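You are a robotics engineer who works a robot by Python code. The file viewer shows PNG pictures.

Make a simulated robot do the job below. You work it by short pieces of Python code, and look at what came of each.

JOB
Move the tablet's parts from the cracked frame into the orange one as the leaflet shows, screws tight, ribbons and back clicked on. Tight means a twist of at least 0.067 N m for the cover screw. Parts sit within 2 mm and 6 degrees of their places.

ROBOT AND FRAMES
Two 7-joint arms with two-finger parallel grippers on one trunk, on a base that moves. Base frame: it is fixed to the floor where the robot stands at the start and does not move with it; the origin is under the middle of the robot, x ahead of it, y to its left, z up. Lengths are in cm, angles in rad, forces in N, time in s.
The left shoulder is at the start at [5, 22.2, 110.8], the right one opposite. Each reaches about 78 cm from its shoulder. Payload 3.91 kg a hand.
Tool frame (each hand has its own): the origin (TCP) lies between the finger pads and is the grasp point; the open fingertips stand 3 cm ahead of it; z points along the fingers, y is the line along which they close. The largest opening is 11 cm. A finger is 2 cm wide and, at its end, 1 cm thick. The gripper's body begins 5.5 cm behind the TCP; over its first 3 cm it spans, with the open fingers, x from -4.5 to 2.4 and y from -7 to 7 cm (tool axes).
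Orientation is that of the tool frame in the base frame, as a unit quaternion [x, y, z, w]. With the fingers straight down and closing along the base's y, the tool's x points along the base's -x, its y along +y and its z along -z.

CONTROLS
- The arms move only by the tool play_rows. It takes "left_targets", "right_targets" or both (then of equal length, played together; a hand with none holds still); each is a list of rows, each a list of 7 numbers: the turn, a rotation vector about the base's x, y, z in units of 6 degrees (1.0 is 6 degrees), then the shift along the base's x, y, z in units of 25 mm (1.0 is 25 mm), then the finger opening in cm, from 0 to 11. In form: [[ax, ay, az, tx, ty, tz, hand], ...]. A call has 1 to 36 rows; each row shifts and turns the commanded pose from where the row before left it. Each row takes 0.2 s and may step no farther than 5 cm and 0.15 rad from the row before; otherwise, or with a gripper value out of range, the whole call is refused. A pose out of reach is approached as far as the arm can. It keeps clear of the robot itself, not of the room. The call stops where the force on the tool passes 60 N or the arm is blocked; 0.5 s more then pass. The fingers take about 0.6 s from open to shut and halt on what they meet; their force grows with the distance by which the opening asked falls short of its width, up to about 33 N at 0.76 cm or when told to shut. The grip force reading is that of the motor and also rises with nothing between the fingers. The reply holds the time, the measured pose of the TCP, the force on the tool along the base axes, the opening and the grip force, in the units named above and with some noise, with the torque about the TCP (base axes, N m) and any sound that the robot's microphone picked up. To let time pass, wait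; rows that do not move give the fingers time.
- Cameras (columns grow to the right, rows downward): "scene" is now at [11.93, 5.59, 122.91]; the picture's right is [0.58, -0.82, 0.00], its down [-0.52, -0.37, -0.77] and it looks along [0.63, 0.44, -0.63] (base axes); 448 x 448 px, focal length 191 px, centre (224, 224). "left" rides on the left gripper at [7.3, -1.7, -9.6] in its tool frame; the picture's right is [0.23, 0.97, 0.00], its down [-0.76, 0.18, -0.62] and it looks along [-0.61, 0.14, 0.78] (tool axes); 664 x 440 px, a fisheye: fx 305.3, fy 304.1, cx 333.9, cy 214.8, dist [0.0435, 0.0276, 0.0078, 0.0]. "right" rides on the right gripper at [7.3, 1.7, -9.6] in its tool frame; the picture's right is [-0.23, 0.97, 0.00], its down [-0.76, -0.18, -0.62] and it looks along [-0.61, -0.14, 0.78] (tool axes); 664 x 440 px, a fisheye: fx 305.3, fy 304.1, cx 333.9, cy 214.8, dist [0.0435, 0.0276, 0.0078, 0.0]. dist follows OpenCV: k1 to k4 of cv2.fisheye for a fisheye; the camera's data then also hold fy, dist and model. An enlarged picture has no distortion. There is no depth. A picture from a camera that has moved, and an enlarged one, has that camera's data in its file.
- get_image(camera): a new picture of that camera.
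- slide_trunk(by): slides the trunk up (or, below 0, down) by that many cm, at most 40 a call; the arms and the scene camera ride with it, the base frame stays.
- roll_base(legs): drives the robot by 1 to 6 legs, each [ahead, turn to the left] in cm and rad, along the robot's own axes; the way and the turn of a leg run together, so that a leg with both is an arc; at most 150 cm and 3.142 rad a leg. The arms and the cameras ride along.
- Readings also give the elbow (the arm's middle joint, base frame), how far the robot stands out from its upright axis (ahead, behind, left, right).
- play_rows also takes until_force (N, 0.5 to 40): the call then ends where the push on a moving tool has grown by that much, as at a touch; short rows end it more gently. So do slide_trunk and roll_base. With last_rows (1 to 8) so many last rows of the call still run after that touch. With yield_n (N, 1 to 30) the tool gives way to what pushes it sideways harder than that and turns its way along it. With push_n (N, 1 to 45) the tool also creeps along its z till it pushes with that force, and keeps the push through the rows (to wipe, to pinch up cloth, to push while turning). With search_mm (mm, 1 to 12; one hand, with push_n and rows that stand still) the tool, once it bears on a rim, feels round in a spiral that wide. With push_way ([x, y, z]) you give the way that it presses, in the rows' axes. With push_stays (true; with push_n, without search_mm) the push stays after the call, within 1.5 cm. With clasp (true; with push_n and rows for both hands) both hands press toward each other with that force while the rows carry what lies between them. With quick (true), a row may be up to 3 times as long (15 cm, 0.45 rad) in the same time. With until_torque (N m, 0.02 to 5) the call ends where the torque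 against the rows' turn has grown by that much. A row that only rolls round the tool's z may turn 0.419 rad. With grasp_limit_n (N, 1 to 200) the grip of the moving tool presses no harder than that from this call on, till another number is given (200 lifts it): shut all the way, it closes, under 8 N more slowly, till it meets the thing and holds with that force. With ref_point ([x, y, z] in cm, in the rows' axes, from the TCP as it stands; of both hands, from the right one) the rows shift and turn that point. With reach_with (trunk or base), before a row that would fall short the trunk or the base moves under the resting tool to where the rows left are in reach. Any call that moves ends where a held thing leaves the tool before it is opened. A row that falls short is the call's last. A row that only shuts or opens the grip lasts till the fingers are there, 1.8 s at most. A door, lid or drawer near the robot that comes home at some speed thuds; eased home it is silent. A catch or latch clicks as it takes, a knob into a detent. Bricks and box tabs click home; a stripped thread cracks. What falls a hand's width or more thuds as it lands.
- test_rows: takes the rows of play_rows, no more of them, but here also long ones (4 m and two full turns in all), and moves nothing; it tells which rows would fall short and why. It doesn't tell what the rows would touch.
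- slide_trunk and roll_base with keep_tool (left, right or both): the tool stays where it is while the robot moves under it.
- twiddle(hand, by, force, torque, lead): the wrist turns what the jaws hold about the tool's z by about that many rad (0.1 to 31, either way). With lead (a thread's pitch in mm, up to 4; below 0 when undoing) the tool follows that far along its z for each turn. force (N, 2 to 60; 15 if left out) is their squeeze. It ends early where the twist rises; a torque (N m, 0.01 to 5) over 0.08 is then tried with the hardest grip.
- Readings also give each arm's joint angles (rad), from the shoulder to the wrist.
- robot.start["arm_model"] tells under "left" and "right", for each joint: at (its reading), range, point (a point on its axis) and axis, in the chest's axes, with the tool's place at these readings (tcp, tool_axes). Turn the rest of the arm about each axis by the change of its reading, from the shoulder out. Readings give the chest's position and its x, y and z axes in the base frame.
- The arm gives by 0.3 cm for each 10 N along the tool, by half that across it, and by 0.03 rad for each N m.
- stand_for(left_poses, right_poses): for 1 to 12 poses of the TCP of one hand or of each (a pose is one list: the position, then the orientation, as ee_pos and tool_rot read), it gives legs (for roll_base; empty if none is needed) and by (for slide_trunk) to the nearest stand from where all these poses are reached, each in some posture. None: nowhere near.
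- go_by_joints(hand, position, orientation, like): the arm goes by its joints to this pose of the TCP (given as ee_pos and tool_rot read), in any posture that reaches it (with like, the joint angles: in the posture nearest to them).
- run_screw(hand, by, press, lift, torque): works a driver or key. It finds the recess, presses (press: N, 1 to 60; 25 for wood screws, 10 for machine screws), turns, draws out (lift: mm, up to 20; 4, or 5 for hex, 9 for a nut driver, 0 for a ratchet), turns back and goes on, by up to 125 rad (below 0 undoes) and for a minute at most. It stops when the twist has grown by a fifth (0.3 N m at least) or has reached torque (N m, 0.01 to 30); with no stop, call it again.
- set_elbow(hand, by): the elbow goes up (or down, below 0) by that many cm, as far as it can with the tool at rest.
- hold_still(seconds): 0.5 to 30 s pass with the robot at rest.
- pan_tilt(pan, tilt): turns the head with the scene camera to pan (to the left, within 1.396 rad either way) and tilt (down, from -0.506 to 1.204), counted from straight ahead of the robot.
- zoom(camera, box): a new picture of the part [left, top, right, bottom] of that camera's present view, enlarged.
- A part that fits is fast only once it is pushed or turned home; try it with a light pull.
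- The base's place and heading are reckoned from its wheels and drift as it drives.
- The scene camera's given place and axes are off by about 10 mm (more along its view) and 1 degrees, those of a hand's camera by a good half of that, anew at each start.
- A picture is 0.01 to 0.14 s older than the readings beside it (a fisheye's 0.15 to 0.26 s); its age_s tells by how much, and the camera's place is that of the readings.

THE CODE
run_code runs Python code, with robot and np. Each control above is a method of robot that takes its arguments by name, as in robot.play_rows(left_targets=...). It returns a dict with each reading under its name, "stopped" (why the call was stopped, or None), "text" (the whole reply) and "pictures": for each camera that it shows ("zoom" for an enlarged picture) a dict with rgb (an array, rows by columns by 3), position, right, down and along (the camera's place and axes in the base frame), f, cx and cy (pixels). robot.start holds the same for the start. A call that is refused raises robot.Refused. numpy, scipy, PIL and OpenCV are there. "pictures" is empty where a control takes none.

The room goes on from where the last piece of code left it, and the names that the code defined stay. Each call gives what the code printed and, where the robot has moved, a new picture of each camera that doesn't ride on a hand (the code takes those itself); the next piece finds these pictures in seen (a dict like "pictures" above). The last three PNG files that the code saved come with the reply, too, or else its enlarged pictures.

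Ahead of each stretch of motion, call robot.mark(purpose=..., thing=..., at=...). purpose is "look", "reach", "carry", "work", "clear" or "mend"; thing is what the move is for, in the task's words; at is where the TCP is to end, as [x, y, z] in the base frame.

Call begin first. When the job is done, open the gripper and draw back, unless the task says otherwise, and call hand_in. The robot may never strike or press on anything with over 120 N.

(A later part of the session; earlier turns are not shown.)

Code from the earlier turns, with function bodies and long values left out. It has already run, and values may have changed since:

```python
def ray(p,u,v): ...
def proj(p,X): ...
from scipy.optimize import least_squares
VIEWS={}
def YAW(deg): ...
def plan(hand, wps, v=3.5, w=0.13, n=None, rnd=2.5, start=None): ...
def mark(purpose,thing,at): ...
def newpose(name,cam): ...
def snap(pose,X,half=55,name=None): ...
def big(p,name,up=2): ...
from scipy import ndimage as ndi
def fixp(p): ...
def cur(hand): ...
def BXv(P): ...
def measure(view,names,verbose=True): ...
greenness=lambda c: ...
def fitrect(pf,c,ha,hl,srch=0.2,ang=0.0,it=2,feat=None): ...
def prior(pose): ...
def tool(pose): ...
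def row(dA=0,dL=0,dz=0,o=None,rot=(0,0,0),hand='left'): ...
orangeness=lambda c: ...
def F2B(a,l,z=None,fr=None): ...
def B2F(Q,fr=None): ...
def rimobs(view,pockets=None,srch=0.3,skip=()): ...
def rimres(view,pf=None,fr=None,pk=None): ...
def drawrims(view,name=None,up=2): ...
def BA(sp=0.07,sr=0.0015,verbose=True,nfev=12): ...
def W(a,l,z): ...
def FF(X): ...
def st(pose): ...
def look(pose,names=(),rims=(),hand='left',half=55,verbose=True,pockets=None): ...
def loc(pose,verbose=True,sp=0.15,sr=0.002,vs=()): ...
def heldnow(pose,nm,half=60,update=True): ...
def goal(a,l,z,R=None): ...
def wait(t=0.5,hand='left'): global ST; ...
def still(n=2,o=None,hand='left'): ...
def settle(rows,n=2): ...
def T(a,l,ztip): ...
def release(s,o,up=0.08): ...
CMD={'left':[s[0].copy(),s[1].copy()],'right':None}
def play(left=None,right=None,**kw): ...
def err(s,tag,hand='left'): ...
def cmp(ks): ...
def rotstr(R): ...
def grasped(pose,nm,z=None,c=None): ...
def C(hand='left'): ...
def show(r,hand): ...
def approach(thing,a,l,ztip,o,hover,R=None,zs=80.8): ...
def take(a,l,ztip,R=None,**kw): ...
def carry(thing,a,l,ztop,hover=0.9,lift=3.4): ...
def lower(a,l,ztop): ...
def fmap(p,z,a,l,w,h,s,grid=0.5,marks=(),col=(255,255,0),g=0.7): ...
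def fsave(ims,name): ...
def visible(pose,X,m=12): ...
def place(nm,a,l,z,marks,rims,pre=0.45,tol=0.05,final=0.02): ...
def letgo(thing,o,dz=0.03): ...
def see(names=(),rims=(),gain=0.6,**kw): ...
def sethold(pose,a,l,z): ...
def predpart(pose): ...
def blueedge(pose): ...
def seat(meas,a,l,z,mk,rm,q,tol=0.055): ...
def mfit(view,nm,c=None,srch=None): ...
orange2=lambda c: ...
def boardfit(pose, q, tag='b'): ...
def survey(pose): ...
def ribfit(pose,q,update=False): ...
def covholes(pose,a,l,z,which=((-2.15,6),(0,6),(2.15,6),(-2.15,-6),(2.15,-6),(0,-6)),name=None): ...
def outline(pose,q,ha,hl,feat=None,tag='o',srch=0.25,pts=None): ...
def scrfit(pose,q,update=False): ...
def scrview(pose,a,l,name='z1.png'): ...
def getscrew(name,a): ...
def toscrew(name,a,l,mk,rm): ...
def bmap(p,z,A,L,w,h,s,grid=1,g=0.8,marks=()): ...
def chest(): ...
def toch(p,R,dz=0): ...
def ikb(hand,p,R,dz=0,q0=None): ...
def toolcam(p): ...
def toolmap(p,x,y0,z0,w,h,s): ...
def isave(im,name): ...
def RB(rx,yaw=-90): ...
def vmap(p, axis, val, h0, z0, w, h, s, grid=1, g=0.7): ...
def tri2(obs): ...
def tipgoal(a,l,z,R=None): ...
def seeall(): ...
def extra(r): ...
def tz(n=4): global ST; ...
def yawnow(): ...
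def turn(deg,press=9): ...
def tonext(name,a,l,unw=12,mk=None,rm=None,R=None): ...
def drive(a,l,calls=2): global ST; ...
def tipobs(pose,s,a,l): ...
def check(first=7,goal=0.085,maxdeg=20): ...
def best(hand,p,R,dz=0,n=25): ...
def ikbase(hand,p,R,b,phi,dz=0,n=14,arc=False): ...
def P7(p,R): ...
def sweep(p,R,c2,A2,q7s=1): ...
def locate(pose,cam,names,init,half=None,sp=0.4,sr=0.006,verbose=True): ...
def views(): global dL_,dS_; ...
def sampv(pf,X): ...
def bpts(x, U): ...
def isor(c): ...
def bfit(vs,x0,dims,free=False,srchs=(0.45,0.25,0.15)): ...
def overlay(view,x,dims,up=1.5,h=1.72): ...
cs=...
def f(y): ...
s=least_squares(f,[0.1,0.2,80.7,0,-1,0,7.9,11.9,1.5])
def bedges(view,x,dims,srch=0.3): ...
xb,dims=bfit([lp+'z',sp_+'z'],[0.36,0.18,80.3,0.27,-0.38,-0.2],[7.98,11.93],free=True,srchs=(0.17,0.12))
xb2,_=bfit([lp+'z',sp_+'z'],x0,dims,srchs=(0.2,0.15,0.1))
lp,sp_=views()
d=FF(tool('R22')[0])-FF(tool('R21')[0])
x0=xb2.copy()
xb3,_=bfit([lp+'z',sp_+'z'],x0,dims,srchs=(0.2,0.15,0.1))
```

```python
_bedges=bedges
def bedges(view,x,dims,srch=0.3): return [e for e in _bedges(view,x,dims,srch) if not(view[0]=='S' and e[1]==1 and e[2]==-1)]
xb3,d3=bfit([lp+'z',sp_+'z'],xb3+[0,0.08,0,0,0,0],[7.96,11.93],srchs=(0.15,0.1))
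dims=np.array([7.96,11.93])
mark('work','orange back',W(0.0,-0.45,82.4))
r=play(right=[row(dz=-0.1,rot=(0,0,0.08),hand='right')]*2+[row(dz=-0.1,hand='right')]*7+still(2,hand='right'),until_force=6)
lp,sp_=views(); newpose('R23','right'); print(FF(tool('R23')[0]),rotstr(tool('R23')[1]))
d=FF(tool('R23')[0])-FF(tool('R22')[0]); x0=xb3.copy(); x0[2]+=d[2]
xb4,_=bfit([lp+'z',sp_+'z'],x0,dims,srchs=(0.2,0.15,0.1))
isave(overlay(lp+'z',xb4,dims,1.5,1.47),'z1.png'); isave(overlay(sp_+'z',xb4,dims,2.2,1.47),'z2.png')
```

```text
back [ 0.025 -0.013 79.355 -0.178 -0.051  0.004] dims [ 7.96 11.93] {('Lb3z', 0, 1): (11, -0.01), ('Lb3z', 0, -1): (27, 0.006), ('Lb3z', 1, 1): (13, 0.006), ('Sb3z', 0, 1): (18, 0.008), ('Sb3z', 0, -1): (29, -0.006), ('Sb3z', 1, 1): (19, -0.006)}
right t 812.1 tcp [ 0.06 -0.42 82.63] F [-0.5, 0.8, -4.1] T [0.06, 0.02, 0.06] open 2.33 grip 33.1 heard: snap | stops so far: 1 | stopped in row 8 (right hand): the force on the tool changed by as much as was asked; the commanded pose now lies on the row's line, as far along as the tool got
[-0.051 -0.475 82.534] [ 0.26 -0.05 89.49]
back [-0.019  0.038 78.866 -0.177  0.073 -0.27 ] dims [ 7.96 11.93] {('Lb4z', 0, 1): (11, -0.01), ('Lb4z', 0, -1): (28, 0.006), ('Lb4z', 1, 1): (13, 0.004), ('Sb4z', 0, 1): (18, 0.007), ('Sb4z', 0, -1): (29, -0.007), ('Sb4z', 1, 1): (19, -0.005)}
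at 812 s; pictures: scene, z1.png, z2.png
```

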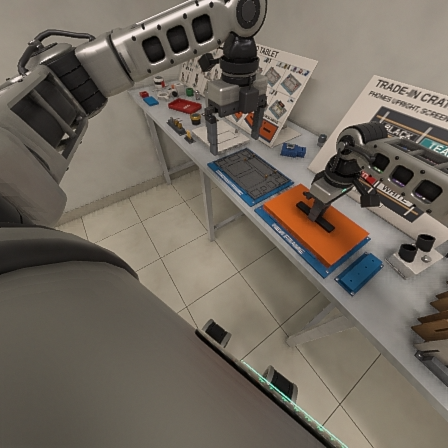

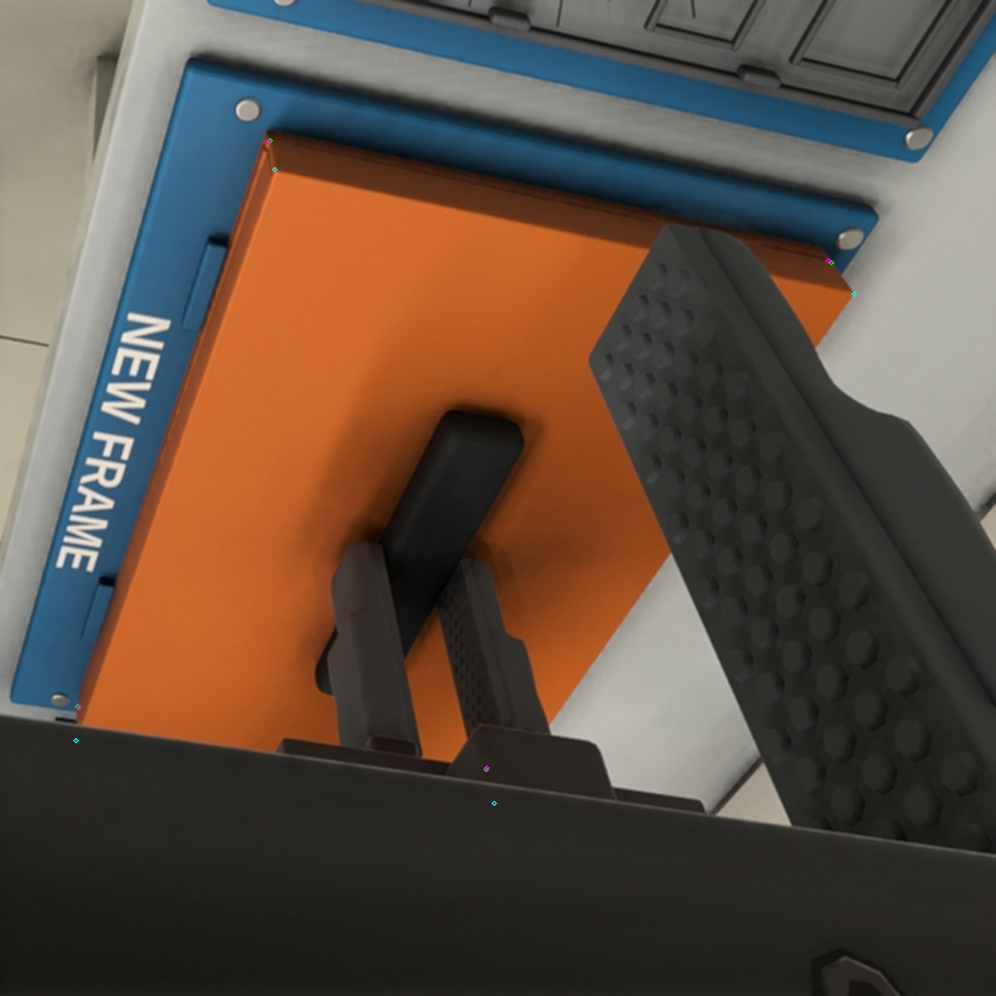

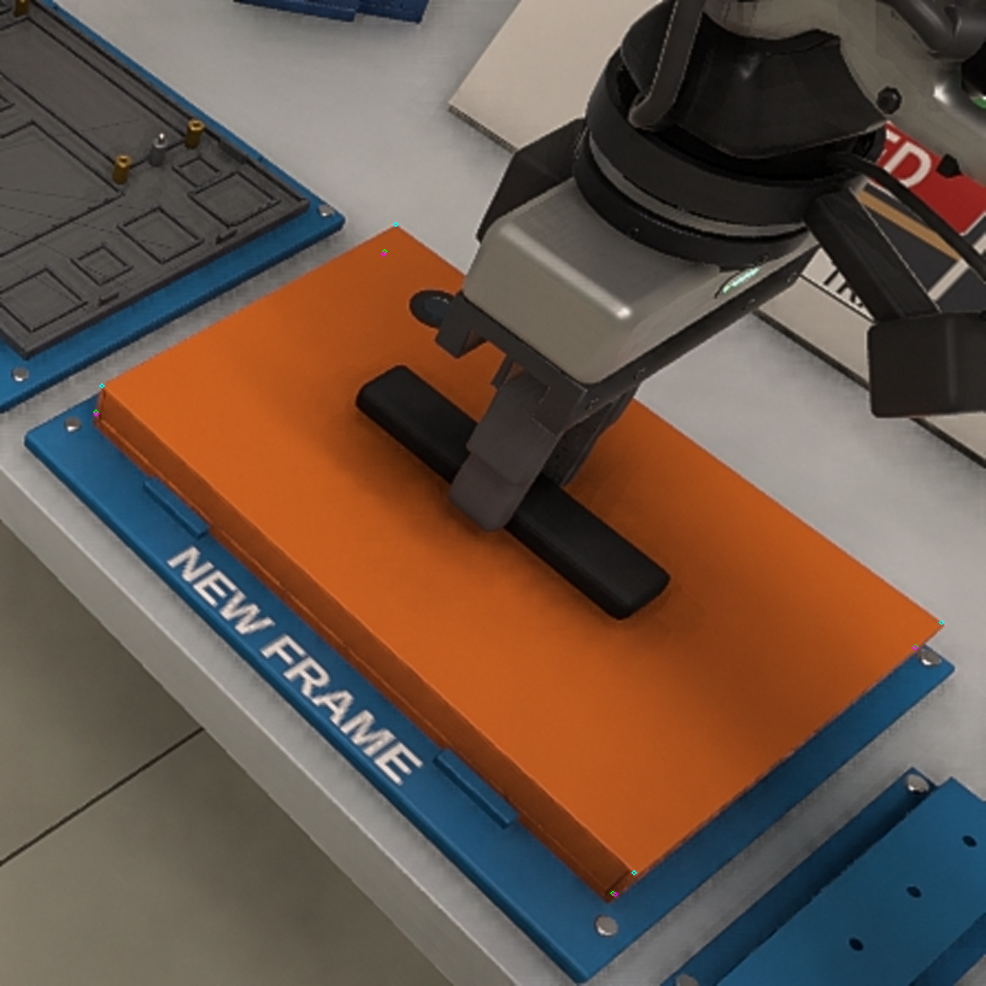

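```python
r=play(right=still(7,0,hand='right'),push_n=22,push_stays=True)
lp,sp_=views(); xb5,_=bfit([lp+'z',sp_+'z'],xb4,dims,srchs=(0.15,0.1))
newpose('R24','right'); print(FF(tool('R24')[0]),rotstr(tool('R24')[1]))
isave(np.hstack([VIEWS[sp_+'r']['rgb'],VIEWS[sp_+'l']['rgb']]),'z1.png'); big(VIEWS[lp+'c'],'z2.png',1.2)
```

```text
right t 813.6 tcp [ 0.06 -0.42 82.63] F [-2.79, -3.0, 16.24] T [-0.23, 0.1, -0.01] open 2.33 grip 33.1 stops so far: 1
back [-0.022  0.037 78.864 -0.185  0.076 -0.258] dims [ 7.96 11.93] {('Lb5z', 0, 1): (11, -0.011), ('Lb5z', 0, -1): (28, 0.005), ('Lb5z', 1, 1): (13, 0.005), ('Sb5z', 0, 1): (18, 0.007), ('Sb5z', 0, -1): (29, -0.006), ('Sb5z', 1, 1): (19, -0.004)}
[-0.051 -0.473 82.526] [ 0.27 -0.05 89.49]
at 814 s; pictures: scene, z1.png, z2.png
```

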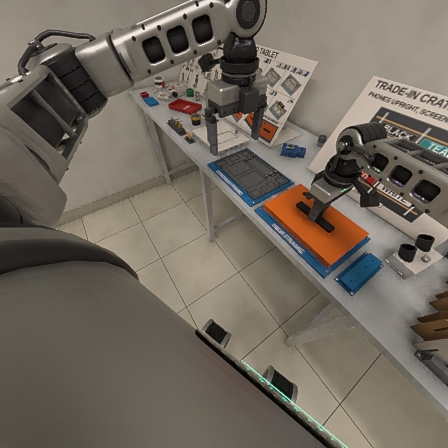

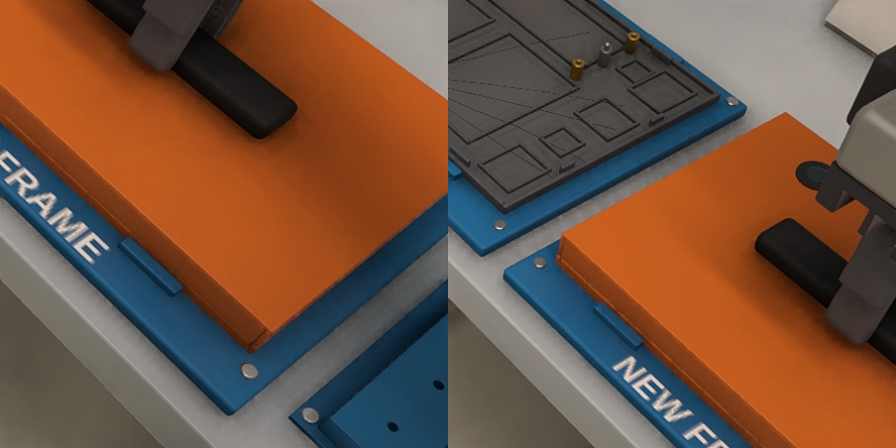

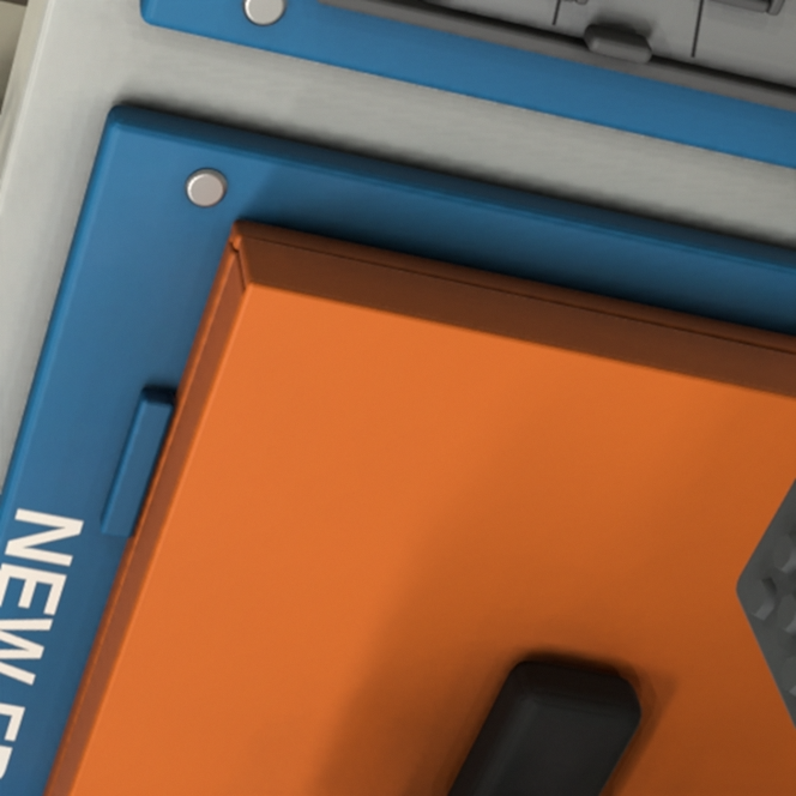

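```python
p,R,_=cur('right'); gC=W(-6,-12,97)
mark('clear','orange back',gC)
play(right=[row(dz=0.4,o=0,hand='right'),row(o=5.0,hand='right'),row(dz=0.1,o=5.0,hand='right')])
p,R,_=cur('right'); CMD['right']=[p,R]
rr=plan('right',[(p+[0,0,6],None,None),(gC,YAW(105),None)],start=C('right'),v=3.0,rnd=3)
print(robot.test_rows(right_targets=rr)['text'])
play(right=settle(rr,2))
lp,sp_=views(); xb6,_=bfit([lp+'z',sp_+'z'],xb5,dims,srchs=(0.15,0.1))
big(VIEWS[sp_+'z'],'z1.png',2)
isave(fmap(sp_+'z',78.86,0,0,28,19,32,grid=2,marks=[(0,0,7.96,11.93),(5.5,7.6,0.9)]),'z2.png')
big(snap(sp_,W(24,36,88),45),'z3.png',2)
```

```text
right t 814.5 tcp [ 0.06 -0.62 82.01] F [0.2, 0.4, 1.5] T [-0.03, 0.0, 0.02] open 5.02 grip 0.0 stops so far: 1
every row is in reach
right t 816.8 tcp [ -5.68 -11.82  96.91] F [-0.19, -0.08, 0.44] T [-0.02, 0.01, 0.0] open 5.02 grip 0.0 stops so far: 1
back [-0.019  0.041 78.864 -0.193  0.057 -0.251] dims [ 7.96 11.93] {('Lb6z', 0, 1): (17, -0.004), ('Lb6z', 0, -1): (28, 0.003), ('Lb6z', 1, 1): (13, 0.001), ('Sb6z', 0, 1): (27, 0.004), ('Sb6z', 0, -1): (29, -0.004), ('Sb6z', 1, 1): (19, -0.003)}
at 817 s; pictures: scene, z1.png, z2.png, z3.png
```

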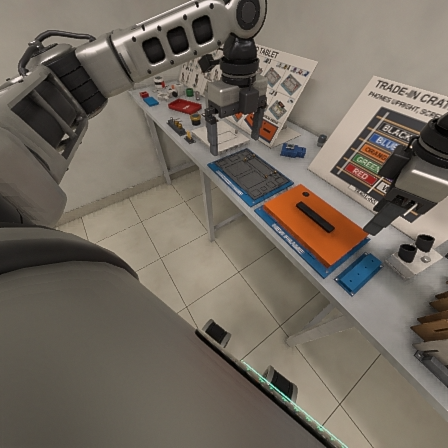

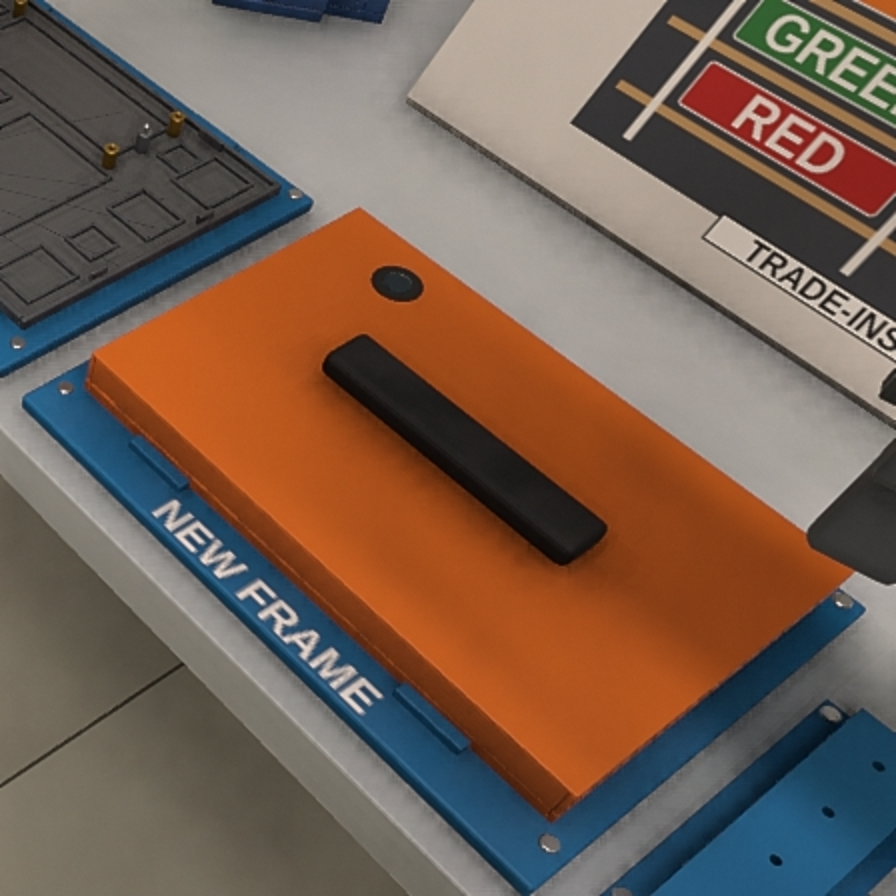

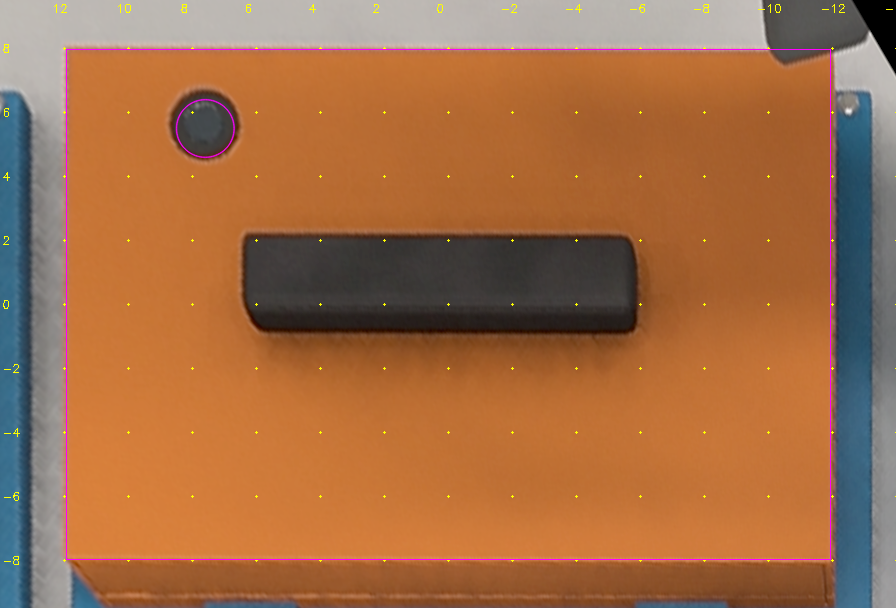

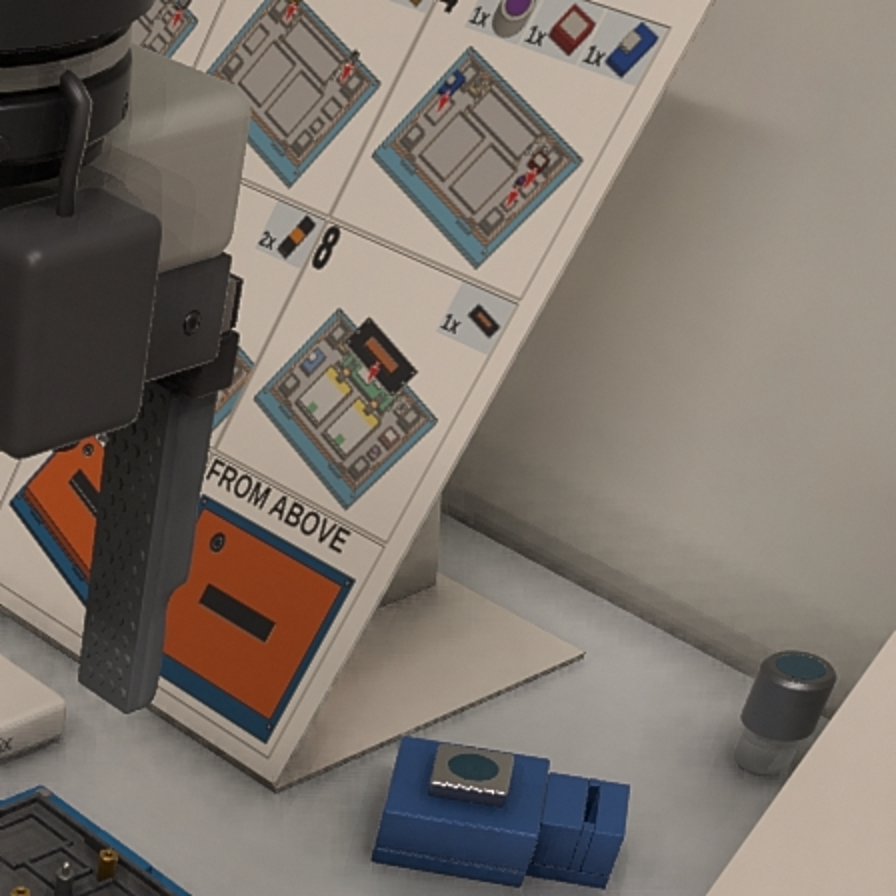

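Request:
hand_in()

```text
Handed in.
```

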